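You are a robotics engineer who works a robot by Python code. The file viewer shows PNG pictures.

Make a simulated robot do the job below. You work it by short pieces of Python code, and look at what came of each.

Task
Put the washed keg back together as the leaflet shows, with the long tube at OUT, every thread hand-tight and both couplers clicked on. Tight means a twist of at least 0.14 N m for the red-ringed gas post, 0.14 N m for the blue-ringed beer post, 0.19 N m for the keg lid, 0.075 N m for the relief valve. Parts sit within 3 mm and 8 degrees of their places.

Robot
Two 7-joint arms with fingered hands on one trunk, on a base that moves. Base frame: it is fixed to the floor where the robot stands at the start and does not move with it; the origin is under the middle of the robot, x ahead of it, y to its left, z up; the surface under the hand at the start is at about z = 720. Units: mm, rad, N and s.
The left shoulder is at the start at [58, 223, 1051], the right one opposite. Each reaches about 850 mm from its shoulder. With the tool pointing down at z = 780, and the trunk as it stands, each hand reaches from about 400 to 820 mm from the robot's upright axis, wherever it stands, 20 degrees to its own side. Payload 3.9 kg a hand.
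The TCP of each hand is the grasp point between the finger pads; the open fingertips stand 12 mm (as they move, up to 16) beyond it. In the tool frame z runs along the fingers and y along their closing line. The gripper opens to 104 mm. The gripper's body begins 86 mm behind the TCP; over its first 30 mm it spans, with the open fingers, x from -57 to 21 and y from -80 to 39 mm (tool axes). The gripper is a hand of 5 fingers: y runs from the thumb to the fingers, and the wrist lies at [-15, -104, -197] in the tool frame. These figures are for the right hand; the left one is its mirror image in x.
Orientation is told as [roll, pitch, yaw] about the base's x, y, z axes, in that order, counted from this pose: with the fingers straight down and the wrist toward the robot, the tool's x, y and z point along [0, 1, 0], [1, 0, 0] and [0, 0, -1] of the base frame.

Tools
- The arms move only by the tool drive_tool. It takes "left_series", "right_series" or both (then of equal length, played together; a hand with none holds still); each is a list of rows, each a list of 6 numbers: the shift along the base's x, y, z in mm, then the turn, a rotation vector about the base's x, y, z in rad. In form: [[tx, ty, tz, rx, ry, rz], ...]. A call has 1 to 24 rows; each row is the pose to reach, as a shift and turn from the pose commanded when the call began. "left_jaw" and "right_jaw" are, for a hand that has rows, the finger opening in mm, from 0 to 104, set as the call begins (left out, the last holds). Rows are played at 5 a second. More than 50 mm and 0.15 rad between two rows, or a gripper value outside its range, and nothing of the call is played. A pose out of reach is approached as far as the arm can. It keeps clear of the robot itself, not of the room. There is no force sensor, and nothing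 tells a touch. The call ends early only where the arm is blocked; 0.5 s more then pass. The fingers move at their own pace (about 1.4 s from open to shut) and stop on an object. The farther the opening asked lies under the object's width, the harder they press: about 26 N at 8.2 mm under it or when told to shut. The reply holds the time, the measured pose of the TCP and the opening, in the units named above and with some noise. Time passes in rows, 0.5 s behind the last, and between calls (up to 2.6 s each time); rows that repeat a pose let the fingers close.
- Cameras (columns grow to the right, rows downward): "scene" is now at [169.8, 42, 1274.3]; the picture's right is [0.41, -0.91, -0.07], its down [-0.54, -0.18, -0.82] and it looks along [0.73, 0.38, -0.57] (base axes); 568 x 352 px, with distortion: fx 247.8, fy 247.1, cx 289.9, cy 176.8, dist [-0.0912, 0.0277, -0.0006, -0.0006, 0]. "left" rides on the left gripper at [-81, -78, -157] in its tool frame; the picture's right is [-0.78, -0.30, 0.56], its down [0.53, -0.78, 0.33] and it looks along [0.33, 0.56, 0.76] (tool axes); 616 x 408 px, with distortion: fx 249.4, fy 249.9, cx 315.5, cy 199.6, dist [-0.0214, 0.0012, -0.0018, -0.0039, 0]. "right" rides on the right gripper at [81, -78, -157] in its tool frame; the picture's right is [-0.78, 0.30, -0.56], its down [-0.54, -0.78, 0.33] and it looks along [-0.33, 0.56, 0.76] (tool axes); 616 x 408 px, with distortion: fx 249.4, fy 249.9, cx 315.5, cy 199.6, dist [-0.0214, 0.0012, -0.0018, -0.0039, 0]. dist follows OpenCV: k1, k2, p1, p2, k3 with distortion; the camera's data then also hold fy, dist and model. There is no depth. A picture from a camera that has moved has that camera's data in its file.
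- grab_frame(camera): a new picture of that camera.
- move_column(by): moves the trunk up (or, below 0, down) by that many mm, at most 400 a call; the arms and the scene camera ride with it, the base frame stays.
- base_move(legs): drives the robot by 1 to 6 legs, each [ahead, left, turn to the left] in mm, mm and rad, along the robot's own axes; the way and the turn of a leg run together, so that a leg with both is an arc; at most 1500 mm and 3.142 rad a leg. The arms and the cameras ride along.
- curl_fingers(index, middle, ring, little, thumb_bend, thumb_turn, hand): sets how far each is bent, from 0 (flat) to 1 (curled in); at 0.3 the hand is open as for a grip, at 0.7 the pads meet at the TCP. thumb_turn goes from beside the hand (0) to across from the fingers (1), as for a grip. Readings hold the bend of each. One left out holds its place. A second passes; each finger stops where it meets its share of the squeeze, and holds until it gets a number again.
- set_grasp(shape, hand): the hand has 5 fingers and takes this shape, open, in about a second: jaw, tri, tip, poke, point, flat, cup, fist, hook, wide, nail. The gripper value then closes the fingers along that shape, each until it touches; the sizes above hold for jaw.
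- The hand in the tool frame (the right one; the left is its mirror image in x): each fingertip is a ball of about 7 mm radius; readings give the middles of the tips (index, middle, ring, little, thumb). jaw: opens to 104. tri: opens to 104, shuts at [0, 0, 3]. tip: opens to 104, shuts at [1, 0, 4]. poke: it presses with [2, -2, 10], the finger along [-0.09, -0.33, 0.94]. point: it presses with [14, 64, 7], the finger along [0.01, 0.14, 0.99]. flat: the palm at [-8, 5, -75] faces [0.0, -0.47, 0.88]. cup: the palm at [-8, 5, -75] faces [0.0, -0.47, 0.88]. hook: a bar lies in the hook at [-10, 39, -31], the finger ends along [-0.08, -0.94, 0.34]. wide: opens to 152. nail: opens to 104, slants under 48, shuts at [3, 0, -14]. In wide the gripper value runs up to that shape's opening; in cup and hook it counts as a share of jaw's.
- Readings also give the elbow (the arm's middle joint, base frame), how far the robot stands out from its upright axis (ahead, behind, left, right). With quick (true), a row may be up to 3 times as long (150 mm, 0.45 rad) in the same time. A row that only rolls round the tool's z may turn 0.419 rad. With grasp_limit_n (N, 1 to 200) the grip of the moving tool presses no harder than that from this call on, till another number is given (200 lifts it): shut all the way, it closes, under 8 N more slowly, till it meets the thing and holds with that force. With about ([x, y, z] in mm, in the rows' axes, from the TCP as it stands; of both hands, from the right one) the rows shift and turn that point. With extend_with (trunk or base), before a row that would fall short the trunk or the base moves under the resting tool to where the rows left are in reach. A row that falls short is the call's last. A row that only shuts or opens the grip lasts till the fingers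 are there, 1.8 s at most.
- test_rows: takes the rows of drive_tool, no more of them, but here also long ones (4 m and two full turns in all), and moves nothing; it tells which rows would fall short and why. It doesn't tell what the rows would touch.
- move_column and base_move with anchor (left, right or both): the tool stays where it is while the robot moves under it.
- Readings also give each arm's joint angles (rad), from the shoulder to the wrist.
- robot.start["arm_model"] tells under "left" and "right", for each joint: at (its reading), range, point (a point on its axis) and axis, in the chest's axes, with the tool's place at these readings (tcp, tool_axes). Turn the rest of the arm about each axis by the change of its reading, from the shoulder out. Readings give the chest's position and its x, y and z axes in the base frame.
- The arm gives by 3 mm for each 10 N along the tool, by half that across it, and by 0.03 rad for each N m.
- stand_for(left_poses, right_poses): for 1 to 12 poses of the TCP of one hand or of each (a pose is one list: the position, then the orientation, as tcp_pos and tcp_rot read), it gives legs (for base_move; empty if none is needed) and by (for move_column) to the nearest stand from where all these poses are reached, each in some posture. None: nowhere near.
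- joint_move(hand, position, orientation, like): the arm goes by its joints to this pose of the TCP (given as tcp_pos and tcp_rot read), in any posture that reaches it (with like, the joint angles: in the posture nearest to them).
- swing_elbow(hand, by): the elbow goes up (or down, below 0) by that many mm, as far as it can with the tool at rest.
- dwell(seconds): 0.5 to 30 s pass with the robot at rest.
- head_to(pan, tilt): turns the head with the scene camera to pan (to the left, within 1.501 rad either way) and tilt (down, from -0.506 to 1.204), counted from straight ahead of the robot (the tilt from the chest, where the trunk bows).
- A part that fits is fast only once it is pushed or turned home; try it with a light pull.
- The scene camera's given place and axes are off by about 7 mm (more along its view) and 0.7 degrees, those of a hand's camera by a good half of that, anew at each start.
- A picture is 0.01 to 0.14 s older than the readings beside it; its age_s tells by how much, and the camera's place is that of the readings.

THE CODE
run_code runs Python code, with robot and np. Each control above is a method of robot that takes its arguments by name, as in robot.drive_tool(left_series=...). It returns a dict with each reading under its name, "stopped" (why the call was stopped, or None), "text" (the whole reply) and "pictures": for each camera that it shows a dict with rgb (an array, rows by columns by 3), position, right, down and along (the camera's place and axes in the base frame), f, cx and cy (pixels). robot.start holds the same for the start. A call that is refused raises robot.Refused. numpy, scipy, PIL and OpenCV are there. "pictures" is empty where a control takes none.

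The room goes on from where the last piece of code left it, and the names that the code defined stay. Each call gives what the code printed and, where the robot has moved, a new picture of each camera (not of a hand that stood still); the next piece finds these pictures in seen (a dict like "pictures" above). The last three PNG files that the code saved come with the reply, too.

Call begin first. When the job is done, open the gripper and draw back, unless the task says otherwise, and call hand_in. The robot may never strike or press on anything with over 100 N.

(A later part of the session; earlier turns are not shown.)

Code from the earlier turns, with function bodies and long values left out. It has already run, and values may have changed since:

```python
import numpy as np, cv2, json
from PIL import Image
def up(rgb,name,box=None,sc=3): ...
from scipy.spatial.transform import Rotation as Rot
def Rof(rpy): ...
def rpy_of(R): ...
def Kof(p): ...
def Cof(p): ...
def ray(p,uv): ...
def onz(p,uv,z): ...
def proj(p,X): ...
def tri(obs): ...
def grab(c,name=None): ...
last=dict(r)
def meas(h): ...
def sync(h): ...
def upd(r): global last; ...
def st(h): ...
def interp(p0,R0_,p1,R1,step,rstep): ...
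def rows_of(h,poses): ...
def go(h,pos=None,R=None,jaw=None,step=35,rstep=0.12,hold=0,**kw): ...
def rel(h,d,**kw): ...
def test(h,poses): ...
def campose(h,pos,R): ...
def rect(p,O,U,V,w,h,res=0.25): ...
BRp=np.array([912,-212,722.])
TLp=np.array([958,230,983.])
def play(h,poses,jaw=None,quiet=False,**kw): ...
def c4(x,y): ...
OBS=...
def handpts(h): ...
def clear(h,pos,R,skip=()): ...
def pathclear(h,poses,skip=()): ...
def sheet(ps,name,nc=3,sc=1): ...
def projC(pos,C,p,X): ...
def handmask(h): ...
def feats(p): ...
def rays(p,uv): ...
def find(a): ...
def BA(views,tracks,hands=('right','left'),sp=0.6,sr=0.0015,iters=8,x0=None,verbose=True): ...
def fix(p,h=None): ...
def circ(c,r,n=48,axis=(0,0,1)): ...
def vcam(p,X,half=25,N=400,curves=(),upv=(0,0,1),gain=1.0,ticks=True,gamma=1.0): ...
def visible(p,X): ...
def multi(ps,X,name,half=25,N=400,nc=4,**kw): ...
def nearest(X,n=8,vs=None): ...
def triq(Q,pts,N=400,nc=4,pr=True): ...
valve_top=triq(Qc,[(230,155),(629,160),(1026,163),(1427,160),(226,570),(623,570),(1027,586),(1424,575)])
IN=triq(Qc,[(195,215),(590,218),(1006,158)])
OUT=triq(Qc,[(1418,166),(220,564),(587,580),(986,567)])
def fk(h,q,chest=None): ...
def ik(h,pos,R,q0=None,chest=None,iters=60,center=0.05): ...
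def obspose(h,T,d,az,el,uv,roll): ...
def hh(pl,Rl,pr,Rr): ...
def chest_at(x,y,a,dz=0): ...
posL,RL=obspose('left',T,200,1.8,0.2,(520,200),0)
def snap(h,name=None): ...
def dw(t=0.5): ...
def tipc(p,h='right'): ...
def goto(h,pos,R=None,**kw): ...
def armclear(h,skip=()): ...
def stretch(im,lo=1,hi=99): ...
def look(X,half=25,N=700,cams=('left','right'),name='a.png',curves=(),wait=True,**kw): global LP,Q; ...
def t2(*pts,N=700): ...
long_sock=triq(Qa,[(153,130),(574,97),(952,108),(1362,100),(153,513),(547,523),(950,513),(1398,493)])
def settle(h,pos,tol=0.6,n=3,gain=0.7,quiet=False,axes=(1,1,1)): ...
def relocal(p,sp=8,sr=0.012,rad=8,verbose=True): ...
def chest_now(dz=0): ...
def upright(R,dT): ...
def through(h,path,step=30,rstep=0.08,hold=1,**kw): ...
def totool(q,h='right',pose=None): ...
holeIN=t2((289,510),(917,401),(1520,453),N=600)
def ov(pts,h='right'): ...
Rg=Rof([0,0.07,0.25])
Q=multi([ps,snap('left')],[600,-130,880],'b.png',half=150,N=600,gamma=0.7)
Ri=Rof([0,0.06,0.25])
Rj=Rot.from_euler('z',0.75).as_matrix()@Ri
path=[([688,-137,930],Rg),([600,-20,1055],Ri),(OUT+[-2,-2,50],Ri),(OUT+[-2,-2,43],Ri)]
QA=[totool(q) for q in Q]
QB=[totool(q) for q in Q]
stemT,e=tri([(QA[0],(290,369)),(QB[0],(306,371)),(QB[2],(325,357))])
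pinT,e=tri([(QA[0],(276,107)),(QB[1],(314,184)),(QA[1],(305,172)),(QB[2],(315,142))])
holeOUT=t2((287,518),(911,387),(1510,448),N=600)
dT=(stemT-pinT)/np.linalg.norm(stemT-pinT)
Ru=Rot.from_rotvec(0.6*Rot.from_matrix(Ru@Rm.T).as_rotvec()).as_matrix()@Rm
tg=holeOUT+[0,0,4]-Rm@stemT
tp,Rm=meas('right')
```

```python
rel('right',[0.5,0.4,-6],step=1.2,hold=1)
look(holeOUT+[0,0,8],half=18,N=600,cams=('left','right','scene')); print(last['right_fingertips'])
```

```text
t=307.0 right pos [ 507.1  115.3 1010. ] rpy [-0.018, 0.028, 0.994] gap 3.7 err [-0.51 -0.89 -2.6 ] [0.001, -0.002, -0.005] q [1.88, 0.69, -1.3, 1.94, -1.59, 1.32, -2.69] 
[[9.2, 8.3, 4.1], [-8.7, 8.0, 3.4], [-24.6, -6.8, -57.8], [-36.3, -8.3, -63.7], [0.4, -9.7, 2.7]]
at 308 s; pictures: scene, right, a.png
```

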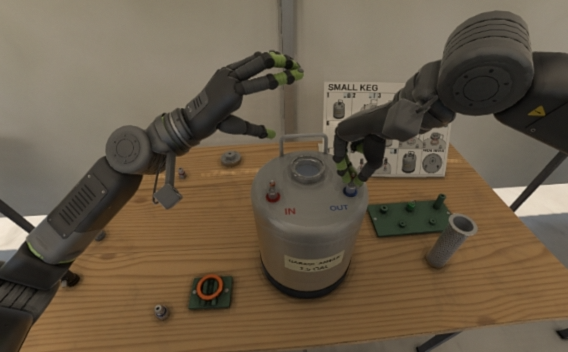

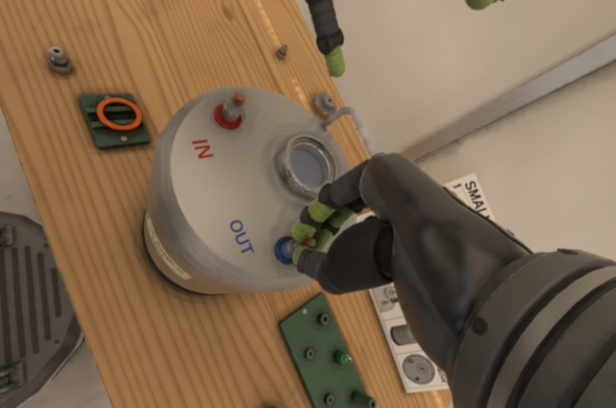

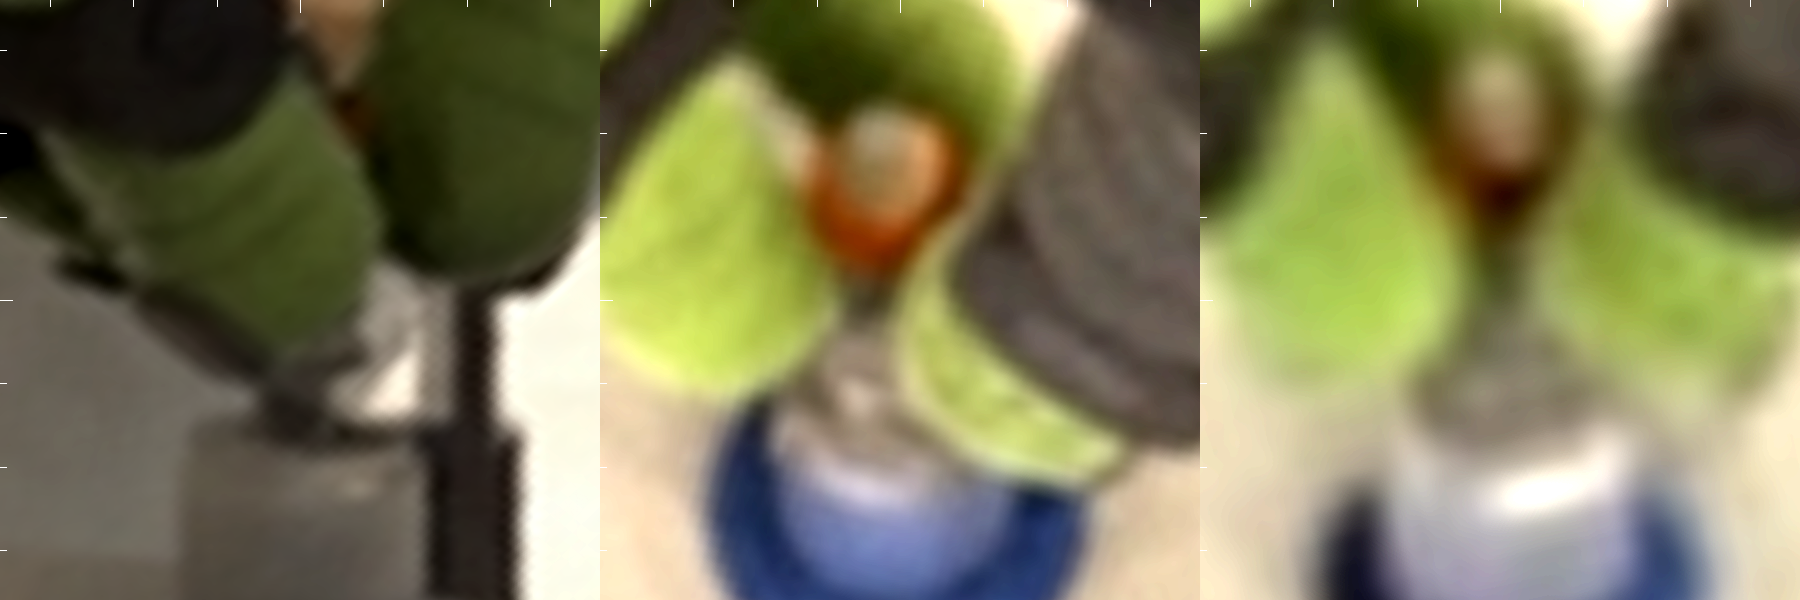

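```python
rel('right',[0,0,-3.5],step=1.2,hold=1)
go('right',jaw=22,hold=5)
look(holeOUT+[0,0,8],half=22,N=600,cams=('left','right','scene'),name='b.png')
```

```text
t=308.5 right pos [ 507.3  117.  1006.4] rpy [-0.018, 0.028, 0.994] gap 3.7 err [-0.31  0.81 -2.7 ] [0.001, -0.002, -0.005] q [1.87, 0.69, -1.31, 1.95, -1.6, 1.31, -2.69] 
t=310.9 right pos [ 507.2  117.  1006.3] rpy [-0.018, 0.028, 0.994] gap 21.6 err [-0.41  0.81 -2.8 ] [0.001, -0.002, -0.005] q [1.87, 0.69, -1.31, 1.95, -1.6, 1.31, -2.68]
at 311 s; pictures: scene, right, b.png
```

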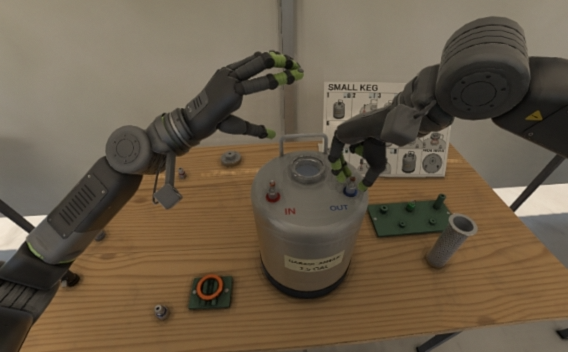

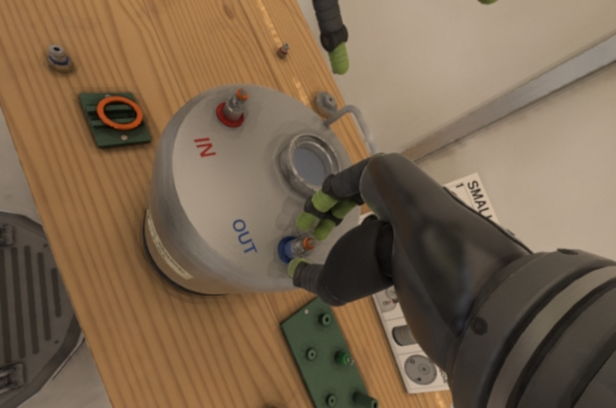

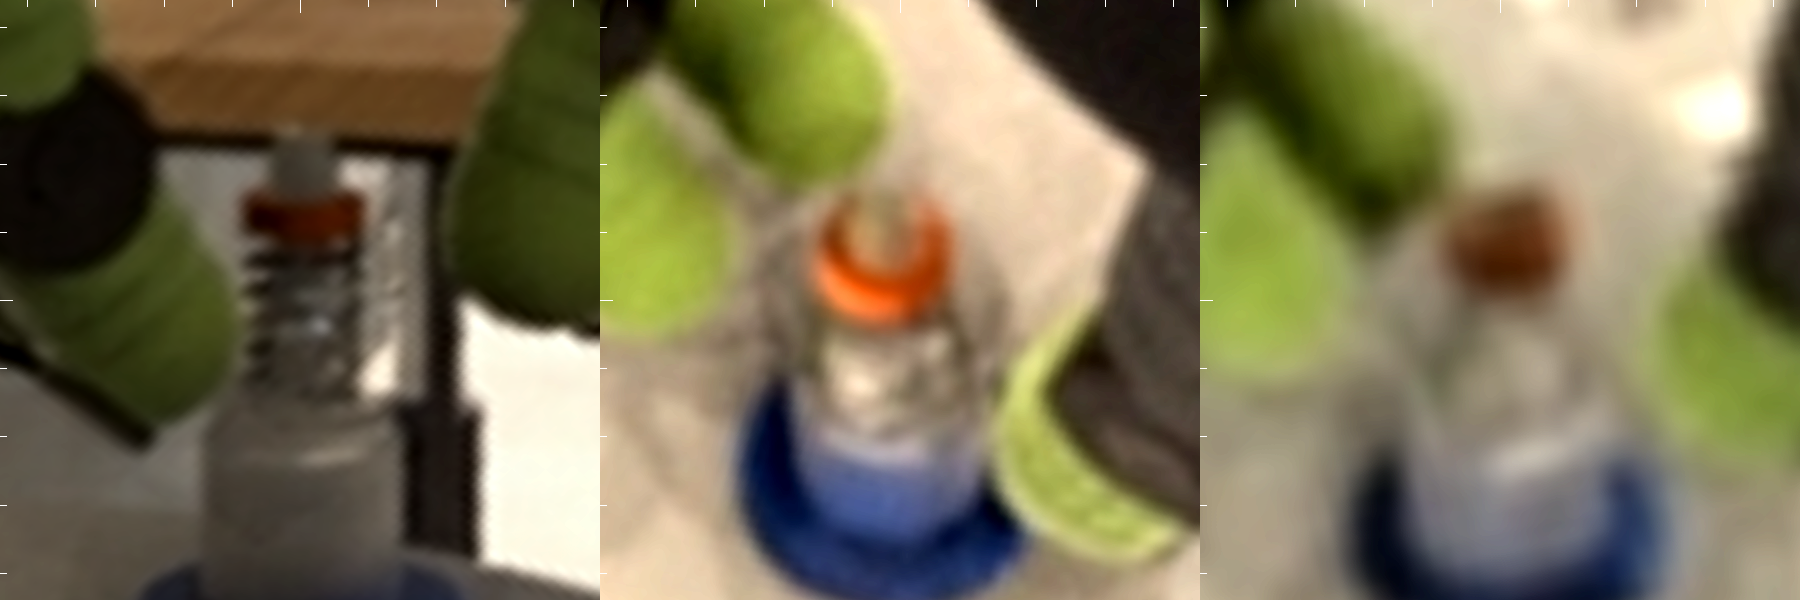

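```python
go('right',jaw=28,hold=2,quiet=True)
rel('right',[0,0,60],step=10)
OBS['popOUT']=(509.5,116.6,6,1014); del OBS['pop2']
through('right',[([480,-100,1100],[0,0,0.4]),([430,-200,1080],[0,0,0.2])])
path=[(posL+[-30,30,90],RL),([500,470,1080],[0,-0.4,-0.2]),([470,520,1000],[0,0,0.5])]
print(pathclear('left',path)); test('left',path); through('left',path)
upd(robot.set_grasp(shape='tri',hand='left'))
Qa=multi(nearest([702,658,750],8),[702,658,742],'a.png',half=30,gamma=0.8)
Qb=multi(nearest([830,533,740],8),[830,533,735],'b.png',half=50,gamma=0.8)
for X in([702,658,745],[830,533,745]):
    print(robot.stand_for(left_poses=[X+[0,0,0.6],X[:2]+[830,0,0,0.6]])['text'])
```

```text
t=314.0 right pos [ 507.3  116.2 1067.4] rpy [-0.018, 0.028, 0.994] gap 28.3 err [-0.31  0.01 -1.7 ] [0.001, -0.002, -0.005] q [1.97, 0.64, -1.24, 1.84, -1.5, 1.41, -2.72] 
t=317.7 right pos [ 430.6 -198.8 1079.3] rpy [-0.001, -0.006, 0.195] gap 28.3 err [ 0.6  1.2 -0.7] [0.0, -0.006, -0.005] q [2.08, 1.55, -1.09, 2.21, -1.44, 1.71, -2.51] 
[(41.0, 'handle1'), (95.9, 'keg'), (164.5, 'keg')]
every row is in reach
left fingertips at the last pose, as now bent (base frame): [[523.0, 543.0, 996.0], [516.0, 558.0, 995.0], [509.0, 574.0, 999.0], [499.0, 586.0, 1018.0], [418.0, 492.0, 997.0]]
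t=324.8 left pos [468.7 519.2 997.4] rpy [-0.007, -0.004, 0.496] gap 103.4 err [-1.3 -0.8 -2.6] [-0.004, -0.007, -0.004] q [1.65, 1.2, -1.06, 2.04, 1.15, -1.69, 1.06] 
legs: [[75.0, 0.0, 0.0]]
by: -100.0
legs: [[150.0, 0.0, 0.0]]
by: -100.0
at 326 s; pictures: scene, right, left, a.png, b.png
```

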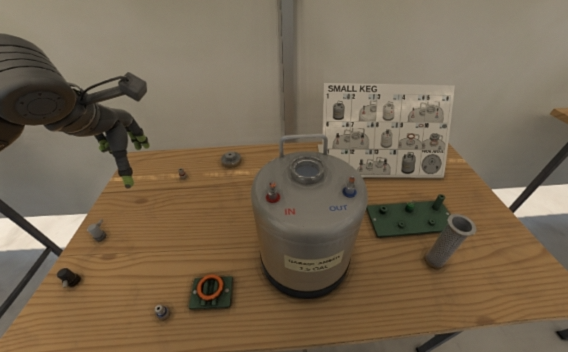

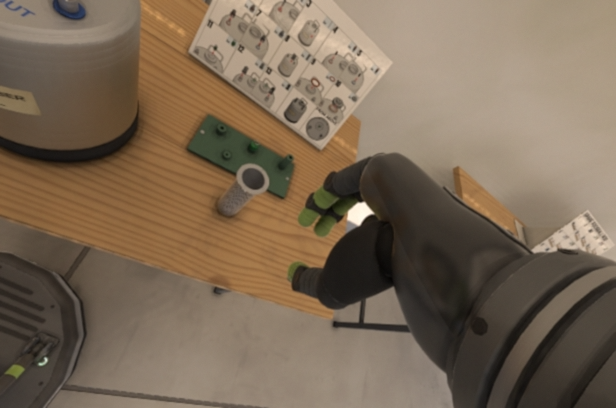

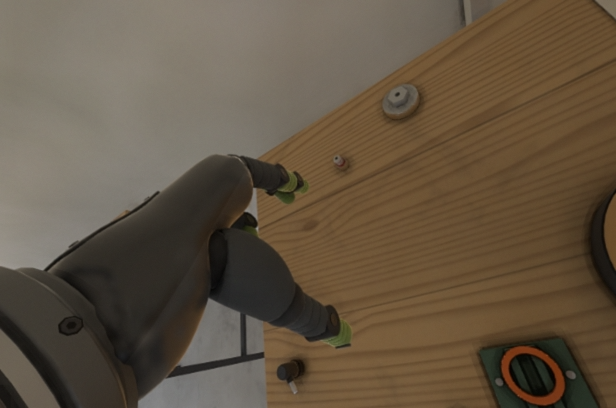

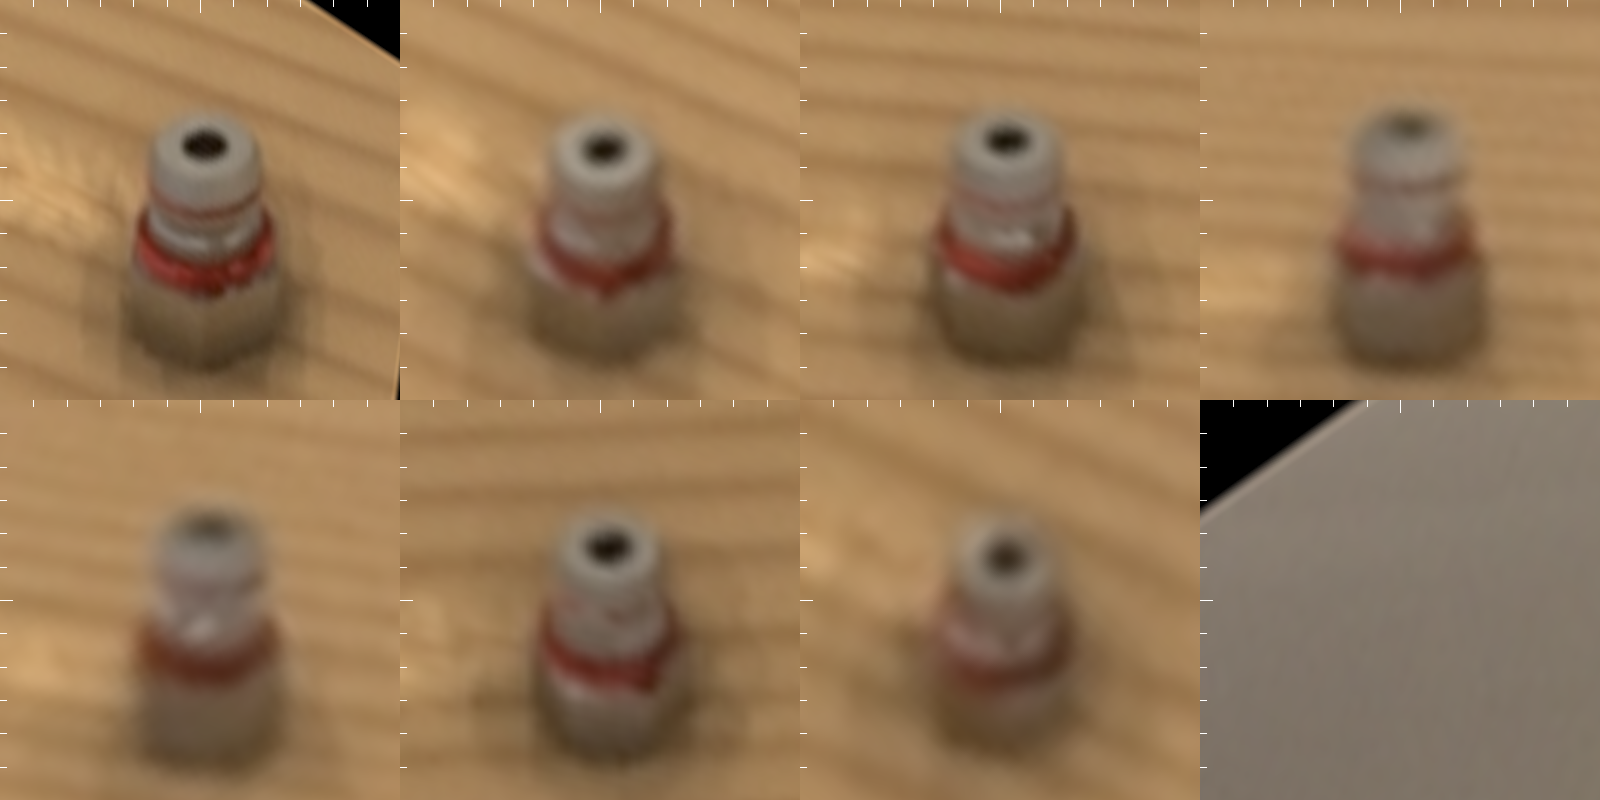

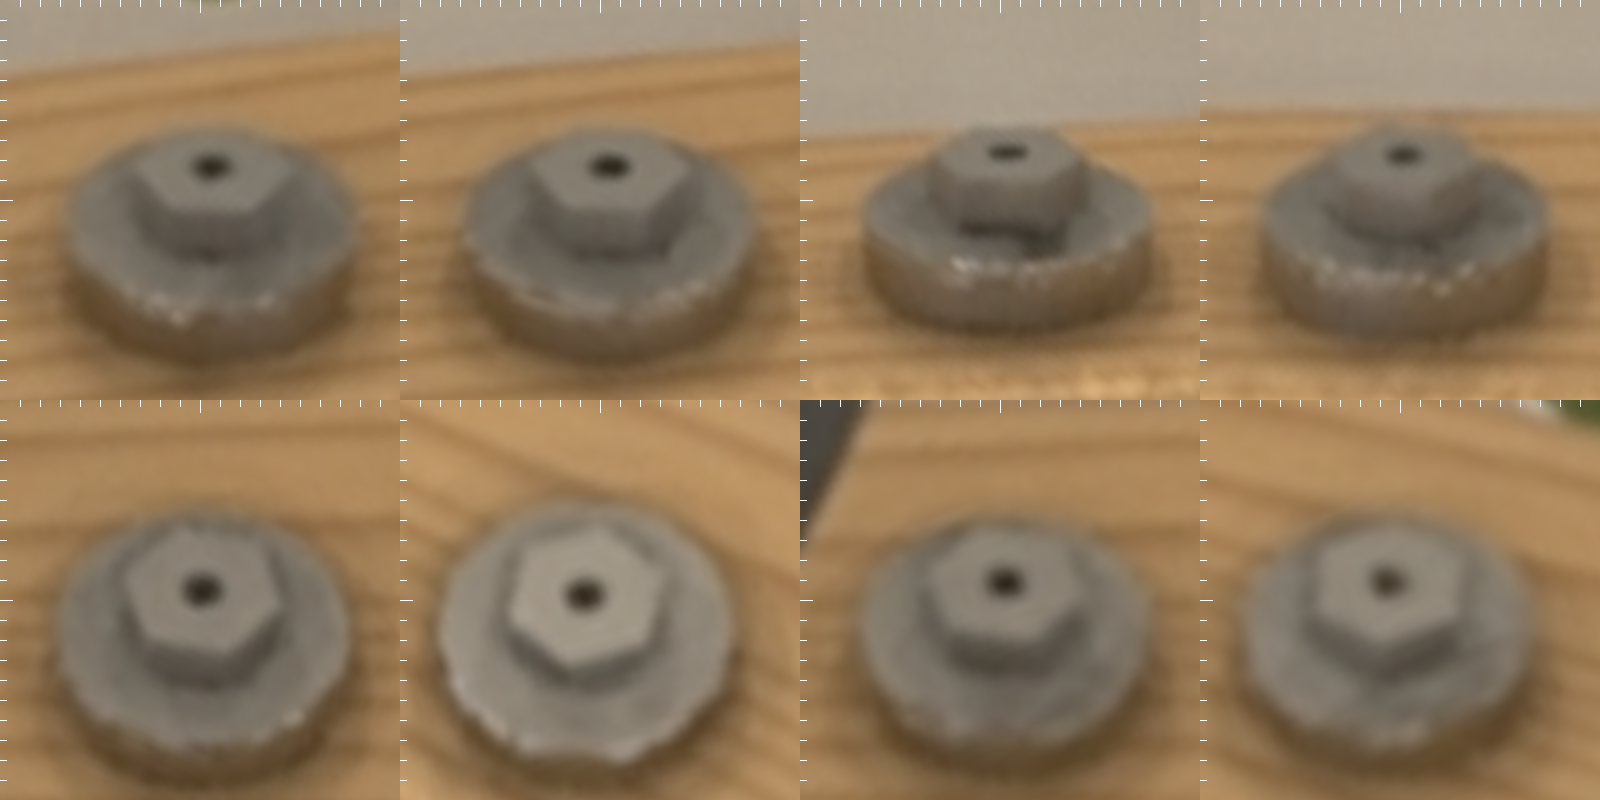

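```python
red_top=triq(Qa,[(205,146),(604,149),(1008,141),(1408,128),(210,528),(609,547),(1006,557)])
lid_top=triq(Qb,[(211,167),(609,166),(1007,152),(1404,155),(202,591),(585,595),(1005,583),(1387,582)])
path=[([400,-200,1050],[0.3,0.55,0.0])]
print(pathclear('right',path)); test('right',path)
through('right',path); dw(); p=snap('right')
im=p['rgb'].copy()
for z in(0,300,500,720):
    uv,zz=projC(p['position'],Cof(p),p,circ([40,110,z],200,60))
    for u,k in zip(uv,zz):
        if k>0 and abs(u).max()<2000: cv2.circle(im,(int(u[0]),int(u[1])),1,(0,255,255) if z==720 else (255,0,255),-1)
up(im,'a.png',sc=2.5)
```

```text
[701.97 656.63 754.36] [0.31 0.28 0.04 0.13 0.49 0.09 0.31]
[821.53 529.21 751.75] [0.05 0.07 0.3  0.34 0.35 0.32 0.33 0.42]
[(173.7, 'filter')]
every row is in reach
right fingertips at the last pose, as now bent (base frame): [[418.0, -190.0, 1036.0], [415.0, -207.0, 1032.0], [418.0, -240.0, 1091.0], [419.0, -252.0, 1094.0], [381.0, -200.0, 1056.0]]
t=328.1 right pos [ 400.4 -199.6 1047.9] rpy [0.299, 0.547, -0.006] gap 28.3 err [ 0.4  0.4 -2.1] [-0.001, -0.003, -0.005] q [1.95, 1.51, -1.16, 1.98, -1.15, 1.9, -2.2]
at 329 s; pictures: scene, right, a.png
```

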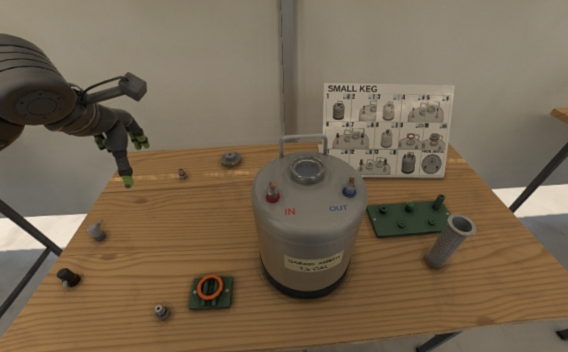

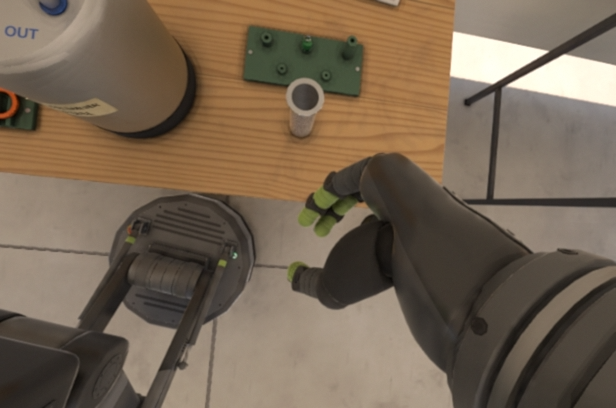

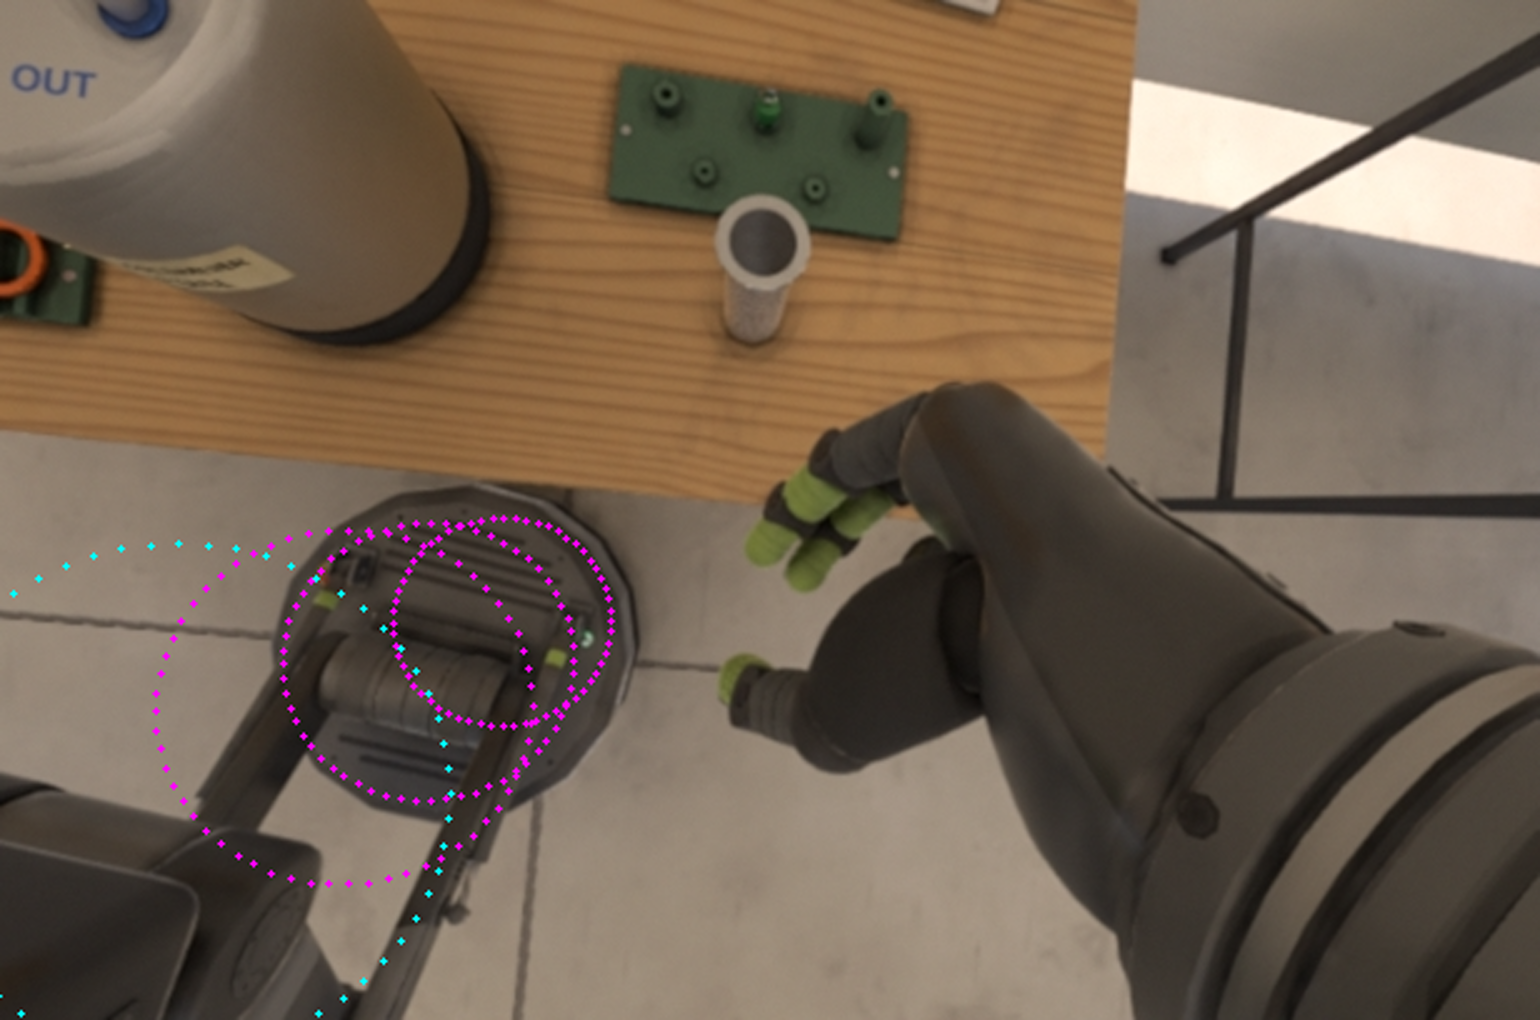

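```python
go('right',[430,-200,1080],[0,0,0.2])
dzt=last['chest position'][2]-1057
def yawrange(h,X,ch,y0=0.2,q0=None):
    q,e,m,_=ik(h,X,[0,0,y0],chest=ch,q0=q0,iters=50)
    if e>3 or m<0.05: return None
    out=[]
    for sg in(-1,1):
        qq=q;y=y0
        while abs(y-y0)<2.4:
            q2,e,m,_=ik(h,X,[0,0,y+sg*0.2],q0=qq,chest=ch,iters=18)
            if e>3 or m<0.08: break
            y+=sg*0.2;qq=q2
        out.append(round(y,1))
    return out
for b in[(40,110,0.15),(40,60,0.15),(80,150,0),(80,250,0.1),(80,330,0.1),(110,250,-0.1)]:
    ch=chest_at(*b,dz=dzt)
    print(b,'IN',yawrange('left',IN,ch),'OUT',yawrange('left',OUT,ch),'mouth',yawrange('left',[540,198,1010],ch),'red',[(round(e),round(float(m),2)) for q,e,m,_ in[ik('left',X,[0,0,0.5],chest=ch) for X in([702,657,735],[821,529,735])]])
```

```text
t=330.9 right pos [ 431.5 -200.  1076.8] rpy [-0.006, -0.004, 0.191] gap 28.3 err [ 1.5  0.  -3.2] [-0.005, -0.005, -0.009] q [2.01, 1.56, -1.04, 2.22, -1.44, 1.71, -2.51] 
(40, 110, 0.15) IN [-2.2, 1.8] OUT [-2.2, 1.4] mouth [-2.2, 1.6] red [(0, 0.38), (79, 0.0)]
(40, 60, 0.15) IN [-2.2, 2.0] OUT [-2.2, 1.8] mouth [-2.2, 1.6] red [(20, 0.07), (98, 0.0)]
(80, 150, 0) IN [-2.2, 1.6] OUT [-2.2, 1.6] mouth [-2.2, 1.8] red [(0, 1.06), (0, 0.57)]
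(80, 250, 0.1) IN [-2.2, 1.6] OUT [-2.2, 0.4] mouth [-2.2, 1.2] red [(0, 0.89), (0, 0.41)]
(80, 330, 0.1) IN [-2.2, 0.8] OUT None mouth [-2.2, 0.4] red [(0, 0.77), (0, 0.33)]
(110, 250, -0.1) IN [-2.2, 1.4] OUT [-2.2, 1.0] mouth [-2.2, 1.6] red [(0, 0.89), (0, 0.81)]
at 331 s; pictures: scene, right
```

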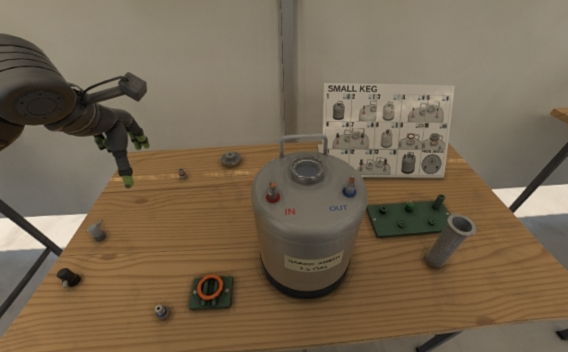

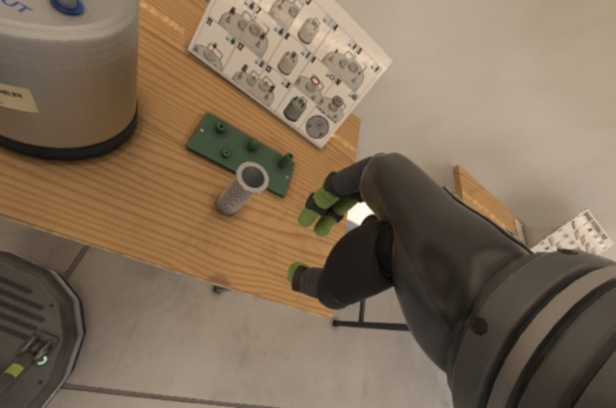

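```python
r=upd(robot.base_move(legs=[[0,0,-0.152],[40,42,0]])); print(r['stopped'],last['robot x, y, heading']); sync('left');sync('right')
robot.head_to(pan=0.3,tilt=0.6)
OBS.update(red=(702,656.6,13,755),lid=(821.5,529,37,752))
Rg=Rof([0,0,0.4])
path=[([690,650,900],Rg),([700,656,785],Rg)]
print(pathclear('left',path,skip=('red',))); test('left',path+[([700,656,732],Rg)])
through('left',path,jaw=45,hold=2); dw()
pa=snap('left')
go('left',[700,656,785],[0,0,1.2],hold=2); dw(); pb=snap('left')
Q=multi([pa,pb],red_top-[0,0,17],'a.png',half=25,N=700,gamma=0.8,curves=[red_top[None]])
```

```text
None [84.8, 153.3, -0.007]
[(146.5, 'keg'), (51.0, 'table')]
every row is in reach
left fingertips at the last pose, as now bent (base frame): [[758.0, 672.0, 729.0], [752.0, 688.0, 728.0], [685.0, 677.0, 787.0], [679.0, 688.0, 794.0], [646.0, 633.0, 730.0]]
t=338.0 left pos [701.8 657.5 784.9] rpy [0.004, 0.001, 0.401] gap 45.5 err [ 1.8  1.5 -0.1] [0.003, 0.002, 0.001] q [1.28, 1.06, -1.18, 1.22, 0.99, -0.98, 0.66] 
t=340.3 left pos [700.5 655.7 785.6] rpy [0.0, -0.003, 1.203] gap 45.5 err [ 0.5 -0.3  0.6] [0.003, -0.001, 0.003] q [1.35, 0.86, -1.2, 1.1, 0.68, -1.46, 1.46]
at 341 s; pictures: scene, right, left, a.png
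```

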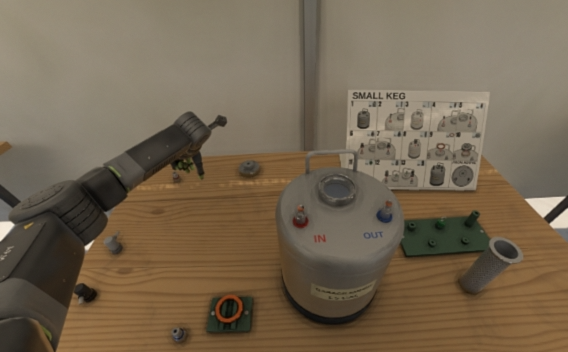

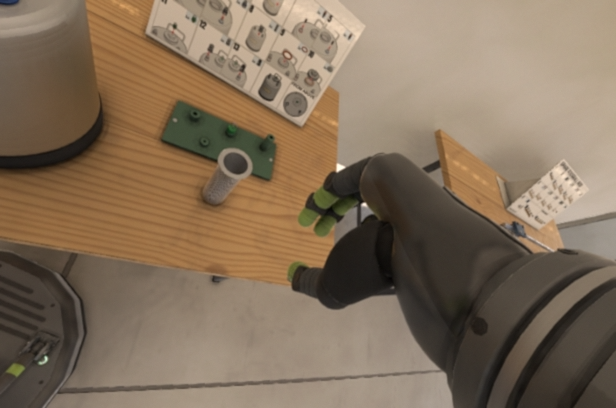

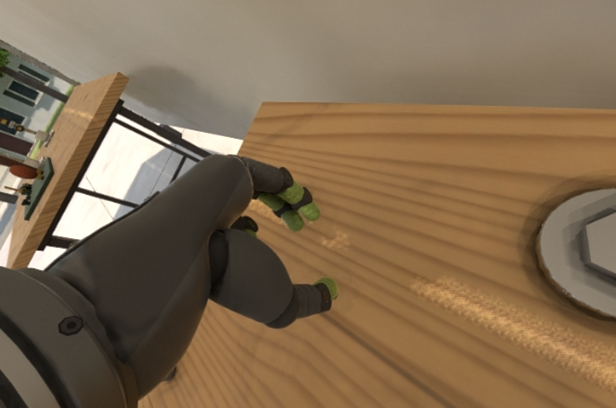

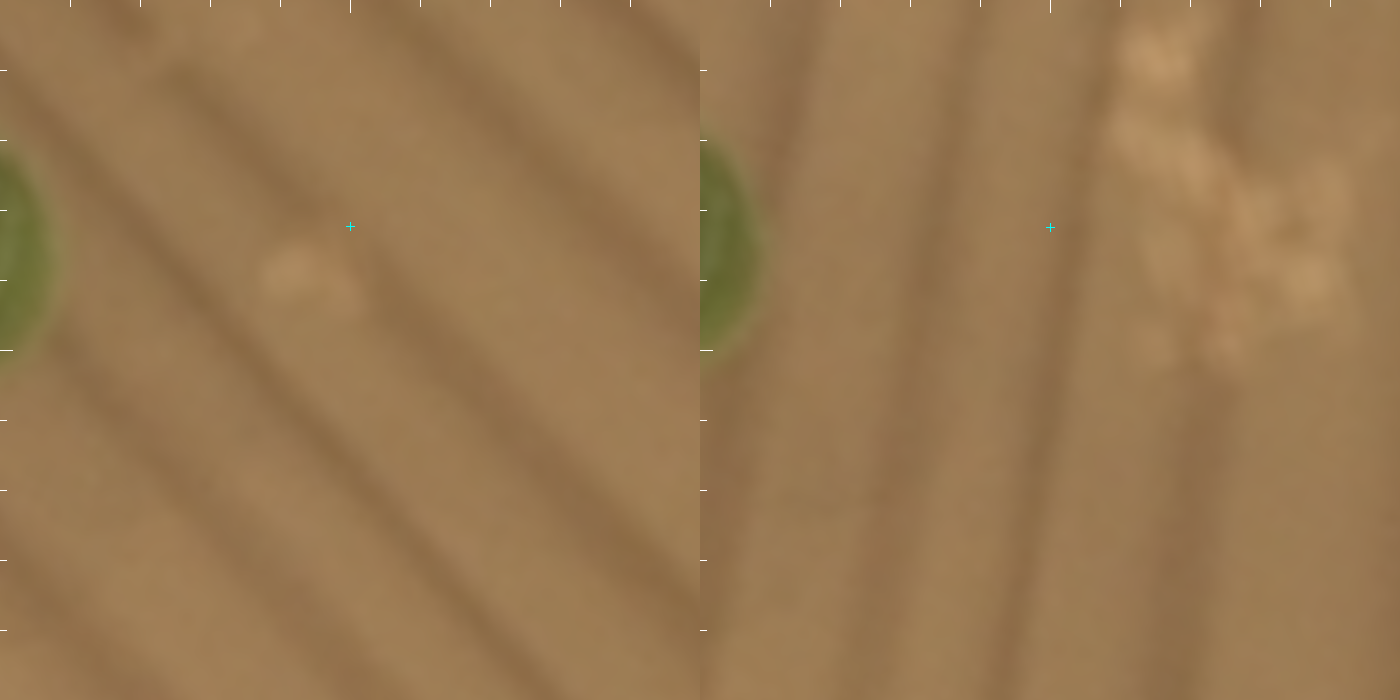

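```python
ims=[]
for c in('scene','left','right'):
    p=snap(c); im=cv2.resize(p['rgb'],None,fx=2,fy=2,interpolation=cv2.INTER_CUBIC)
    for X in(red_top,lid_top,holeIN,holeOUT,valve_top,[576,-130.5,872],long_sock,TLp,BRp,[297,456,750]):
        uv,z=projC(p['position'],Cof(p),p,np.array(X,float))
        if z>0 and abs(uv).max()<2000: cv2.drawMarker(im,(int(uv[0]*2),int(uv[1]*2)),(0,255,255),cv2.MARKER_CROSS,12,1)
    Image.fromarray(im).save(c+'.png')
print(last['text'])
```

```text
time_s: 340.8
left_tcp_pos: [700.5, 655.6, 785.5]
left_tcp_rot: [0.002, -0.001, 1.201]
left_finger_gap: 45.5
left_shape: tri
left_bend: [0.53, 0.53, 0.95, 0.96, 0.51, 1.0]
left_fingertips: [[-9.3, 28.7, 3.4], [9.5, 29.3, 3.3], [24.9, -6.7, -54.6], [35.7, -7.6, -61.5], [0.0, -30.1, 2.8]]
left_joint angles: [1.347, 0.857, -1.203, 1.105, 0.677, -1.456, 1.461]
left_elbow: [349.6, 608.5, 995.5]
right_tcp_pos: [420.1, -213.6, 1076.6]
right_tcp_rot: [-0.001, -0.001, 0.044]
right_finger_gap: 28.3
right_shape: tri
right_bend: [0.59, 0.59, 0.95, 0.97, 0.6, 1.0]
right_fingertips: [[9.3, 21.6, 4.0], [-9.2, 20.4, 4.1], [-25.4, -7.3, -55.8], [-36.2, -7.4, -61.9], [-1.1, -21.0, 3.4]]
right_joint angles: [2.012, 1.555, -1.035, 2.215, -1.438, 1.707, -2.513]
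right_elbow: [146.9, -399.0, 1086.7]
trunk travel left (down, up): [-194.0, 198.0]
robot x, y, heading: [84.7, 153.3, -0.007]
stands out: [656.0, 417.0, 575.0, 618.0]
chest position: [92.1, 151.7, 1076.2]
chest axes: [[0.9899, -0.0052, -0.1417], [0.0052, 1.0, 0.0001], [0.1417, -0.0009, 0.9899]]
head pan, tilt: [0.3, 0.6]
at 341 s; pictures: scene.png, left.png, right.png
```

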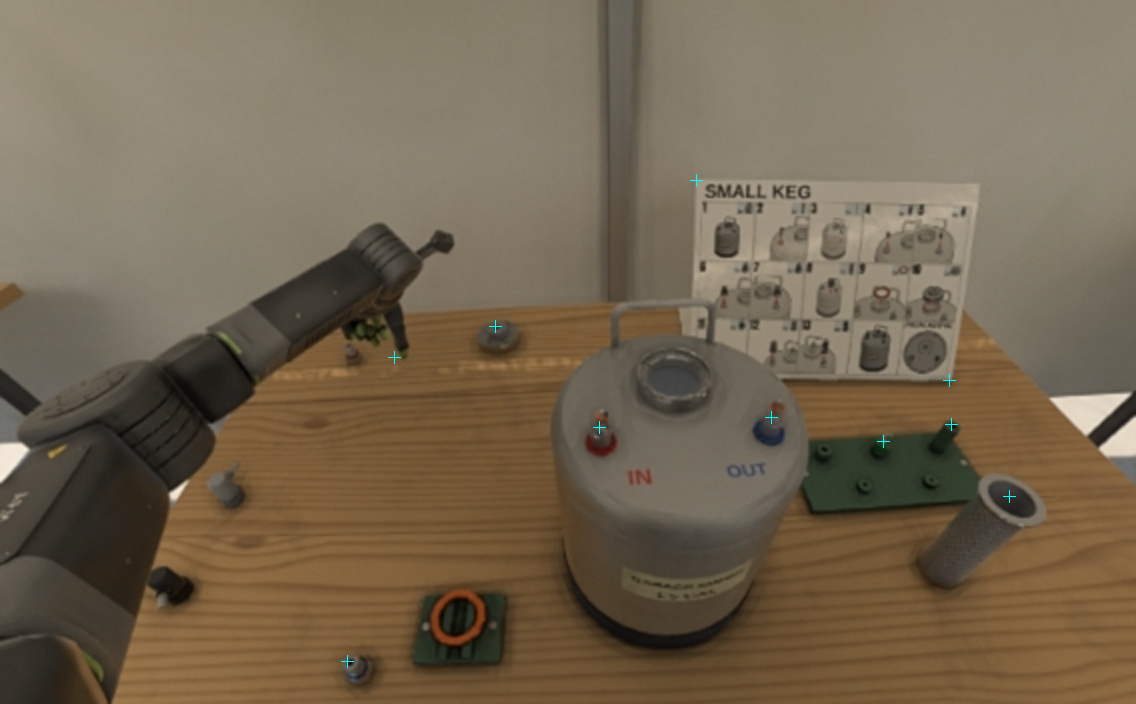

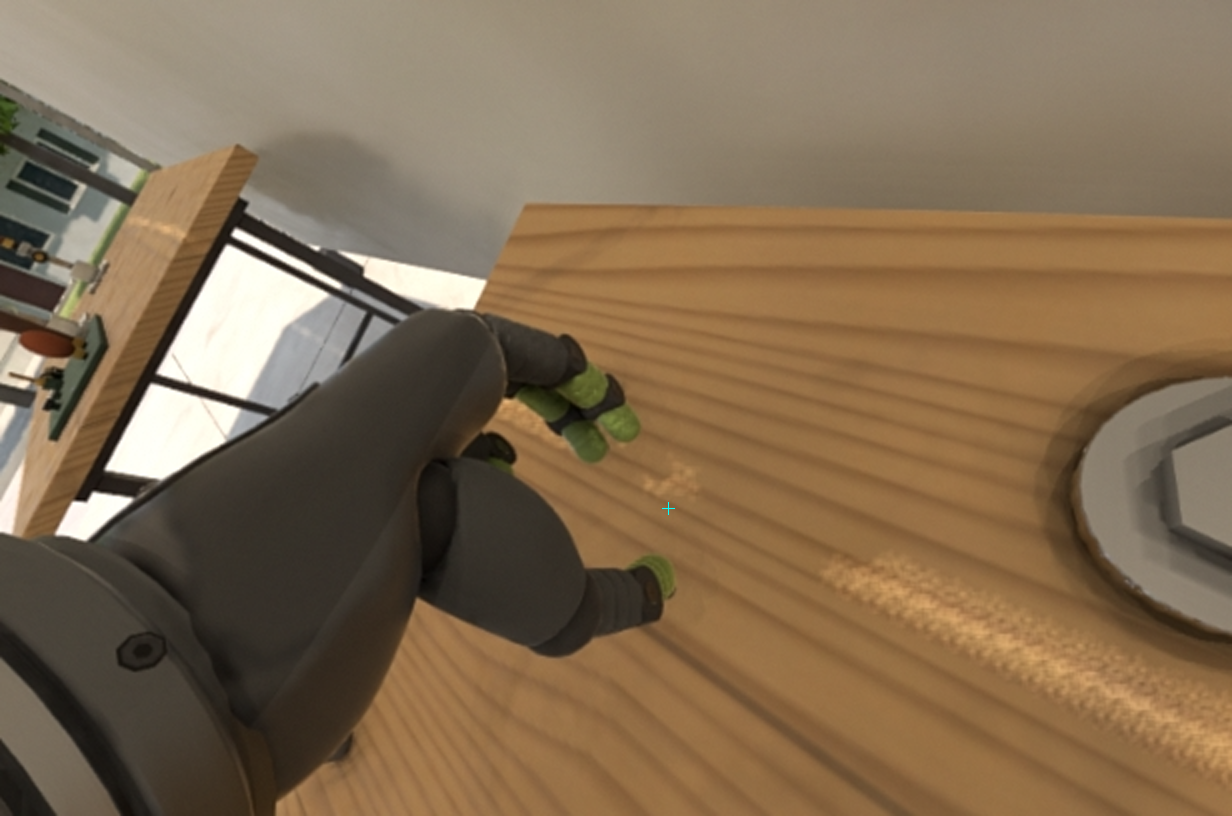

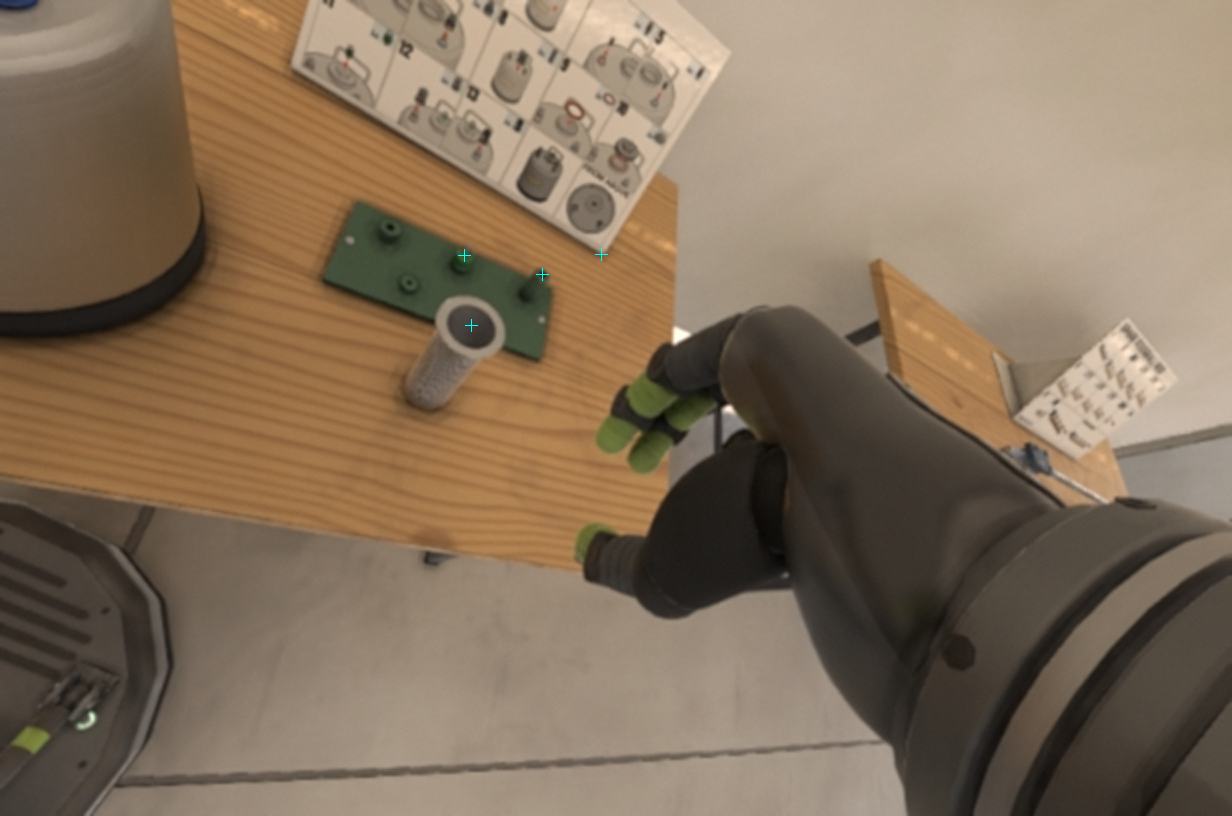

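```python
p=snap('scene'); print('now',onz(p,(176,177),737))
print('t=326 left view',onz(campose('left',[468.7,519.2,997.4],[-0.007,-0.004,0.496]),(339,159),754))
rel('left',[0,0,100])
go('left',[640,690,880],[0,0,0.6],hold=2); dw(); pc_=snap('left')
sheet([pa['rgb'],pc_['rgb']],'a.png',2,1.5)
```

```text
now [705.29 751.58 737.  ]
t=326 left view [700.64 654.42 754.  ]
t=342.1 left pos [702.7 657.3 885.6] rpy [0.002, -0.001, 1.201] gap 45.5 err [2.7 1.3 0.6] [0.002, 0.002, 0.001] q [1.52, 0.87, -1.17, 1.14, 0.71, -1.62, 1.35] 
t=343.6 left pos [641.3 691.4 881.6] rpy [0.002, -0.001, 0.598] gap 45.5 err [1.3 1.4 1.6] [0.002, 0.0, -0.002] q [1.41, 1.26, -1.15, 1.47, 1.0, -1.24, 0.83]
at 344 s; pictures: scene, left, a.png
```

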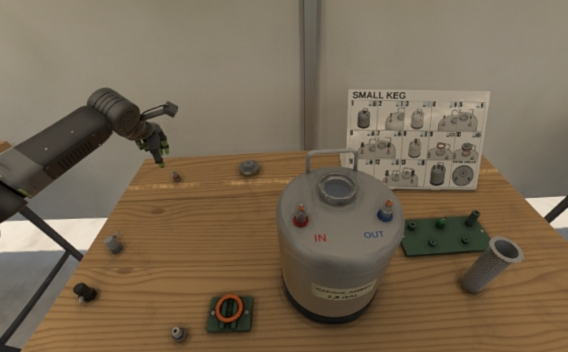

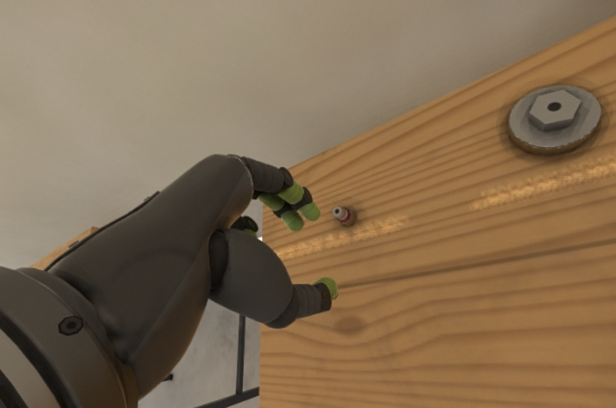

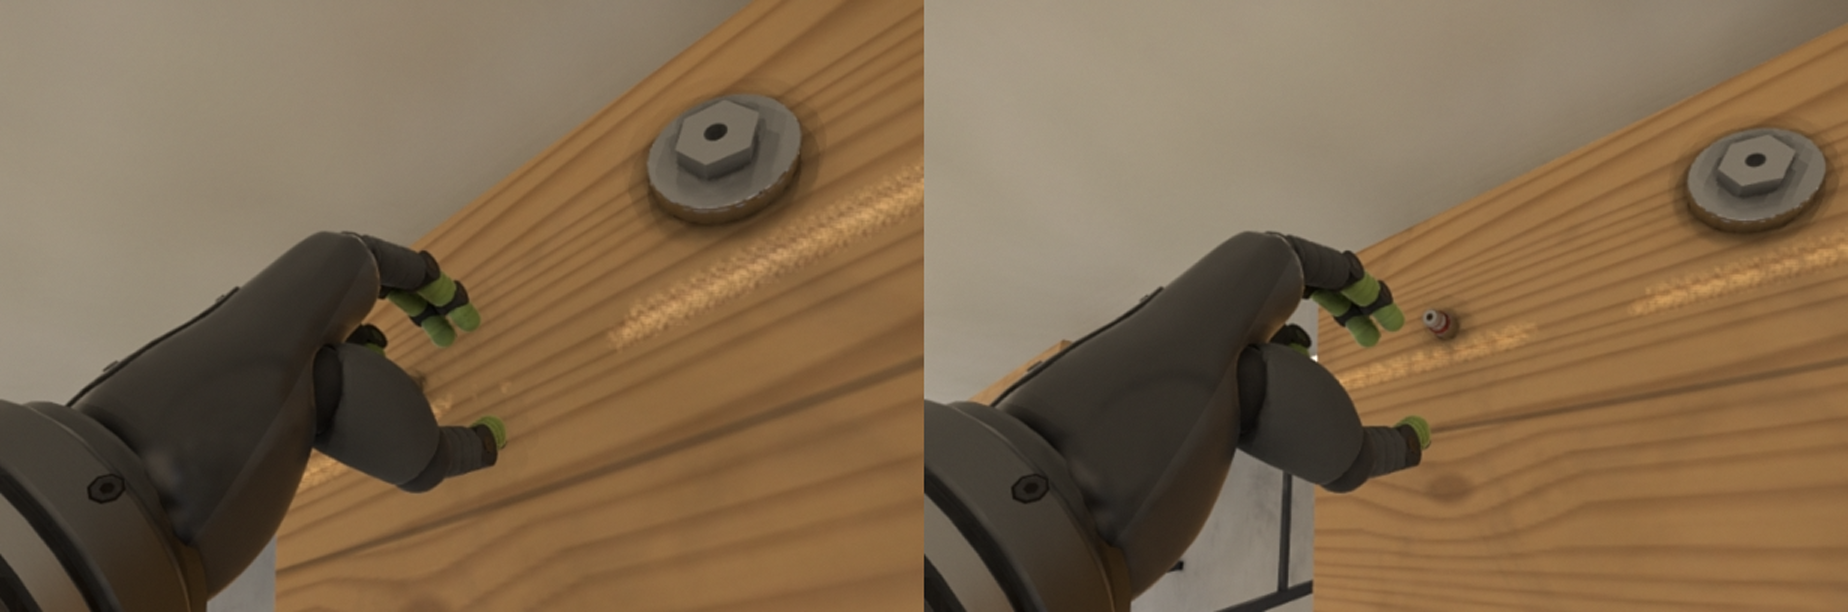

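```python
X=onz(pc_,(337,211),754.4);print(X)
OBS['red']=(X[0],X[1],13,755)
test('left',[(X+[0,0,35],[0,0,0.6]),(X+[0,0,-22],[0,0,0.6]),(X+[0,0,35],[0,0,1.2])])
go('left',X+[0,0,40],[0,0,1.2],hold=2); dw(); pb=snap('left')
go('left',X+[0,0,35],[0,0,0.5],hold=2); dw(); pa=snap('left')
Q=multi([pa,pb,pc_],X-[0,0,17],'a.png',half=25,N=600,gamma=0.8,curves=[X[None]])
```

```text
[706.49 754.47 754.4 ]
every row is in reach
left fingertips at the last pose, as now bent (base frame): [[727.0, 779.0, 785.0], [710.0, 786.0, 785.0], [682.0, 758.0, 844.0], [671.0, 761.0, 851.0], [697.0, 727.0, 786.0]]
t=345.8 left pos [708.1 754.4 793.4] rpy [-0.003, 0.005, 1.2] gap 45.5 err [ 1.61 -0.07 -1.  ] [-0.006, -0.001, 0.0] q [1.42, 0.84, -1.18, 0.73, 0.73, -1.24, 1.17] 
t=348.0 left pos [708.3 755.3 789.2] rpy [0.002, -0.002, 0.498] gap 45.5 err [ 1.81  0.83 -0.2 ] [0.003, -0.001, -0.002] q [1.33, 1.0, -1.11, 0.83, 1.11, -0.91, 0.37]
at 349 s; pictures: scene, left, a.png
```

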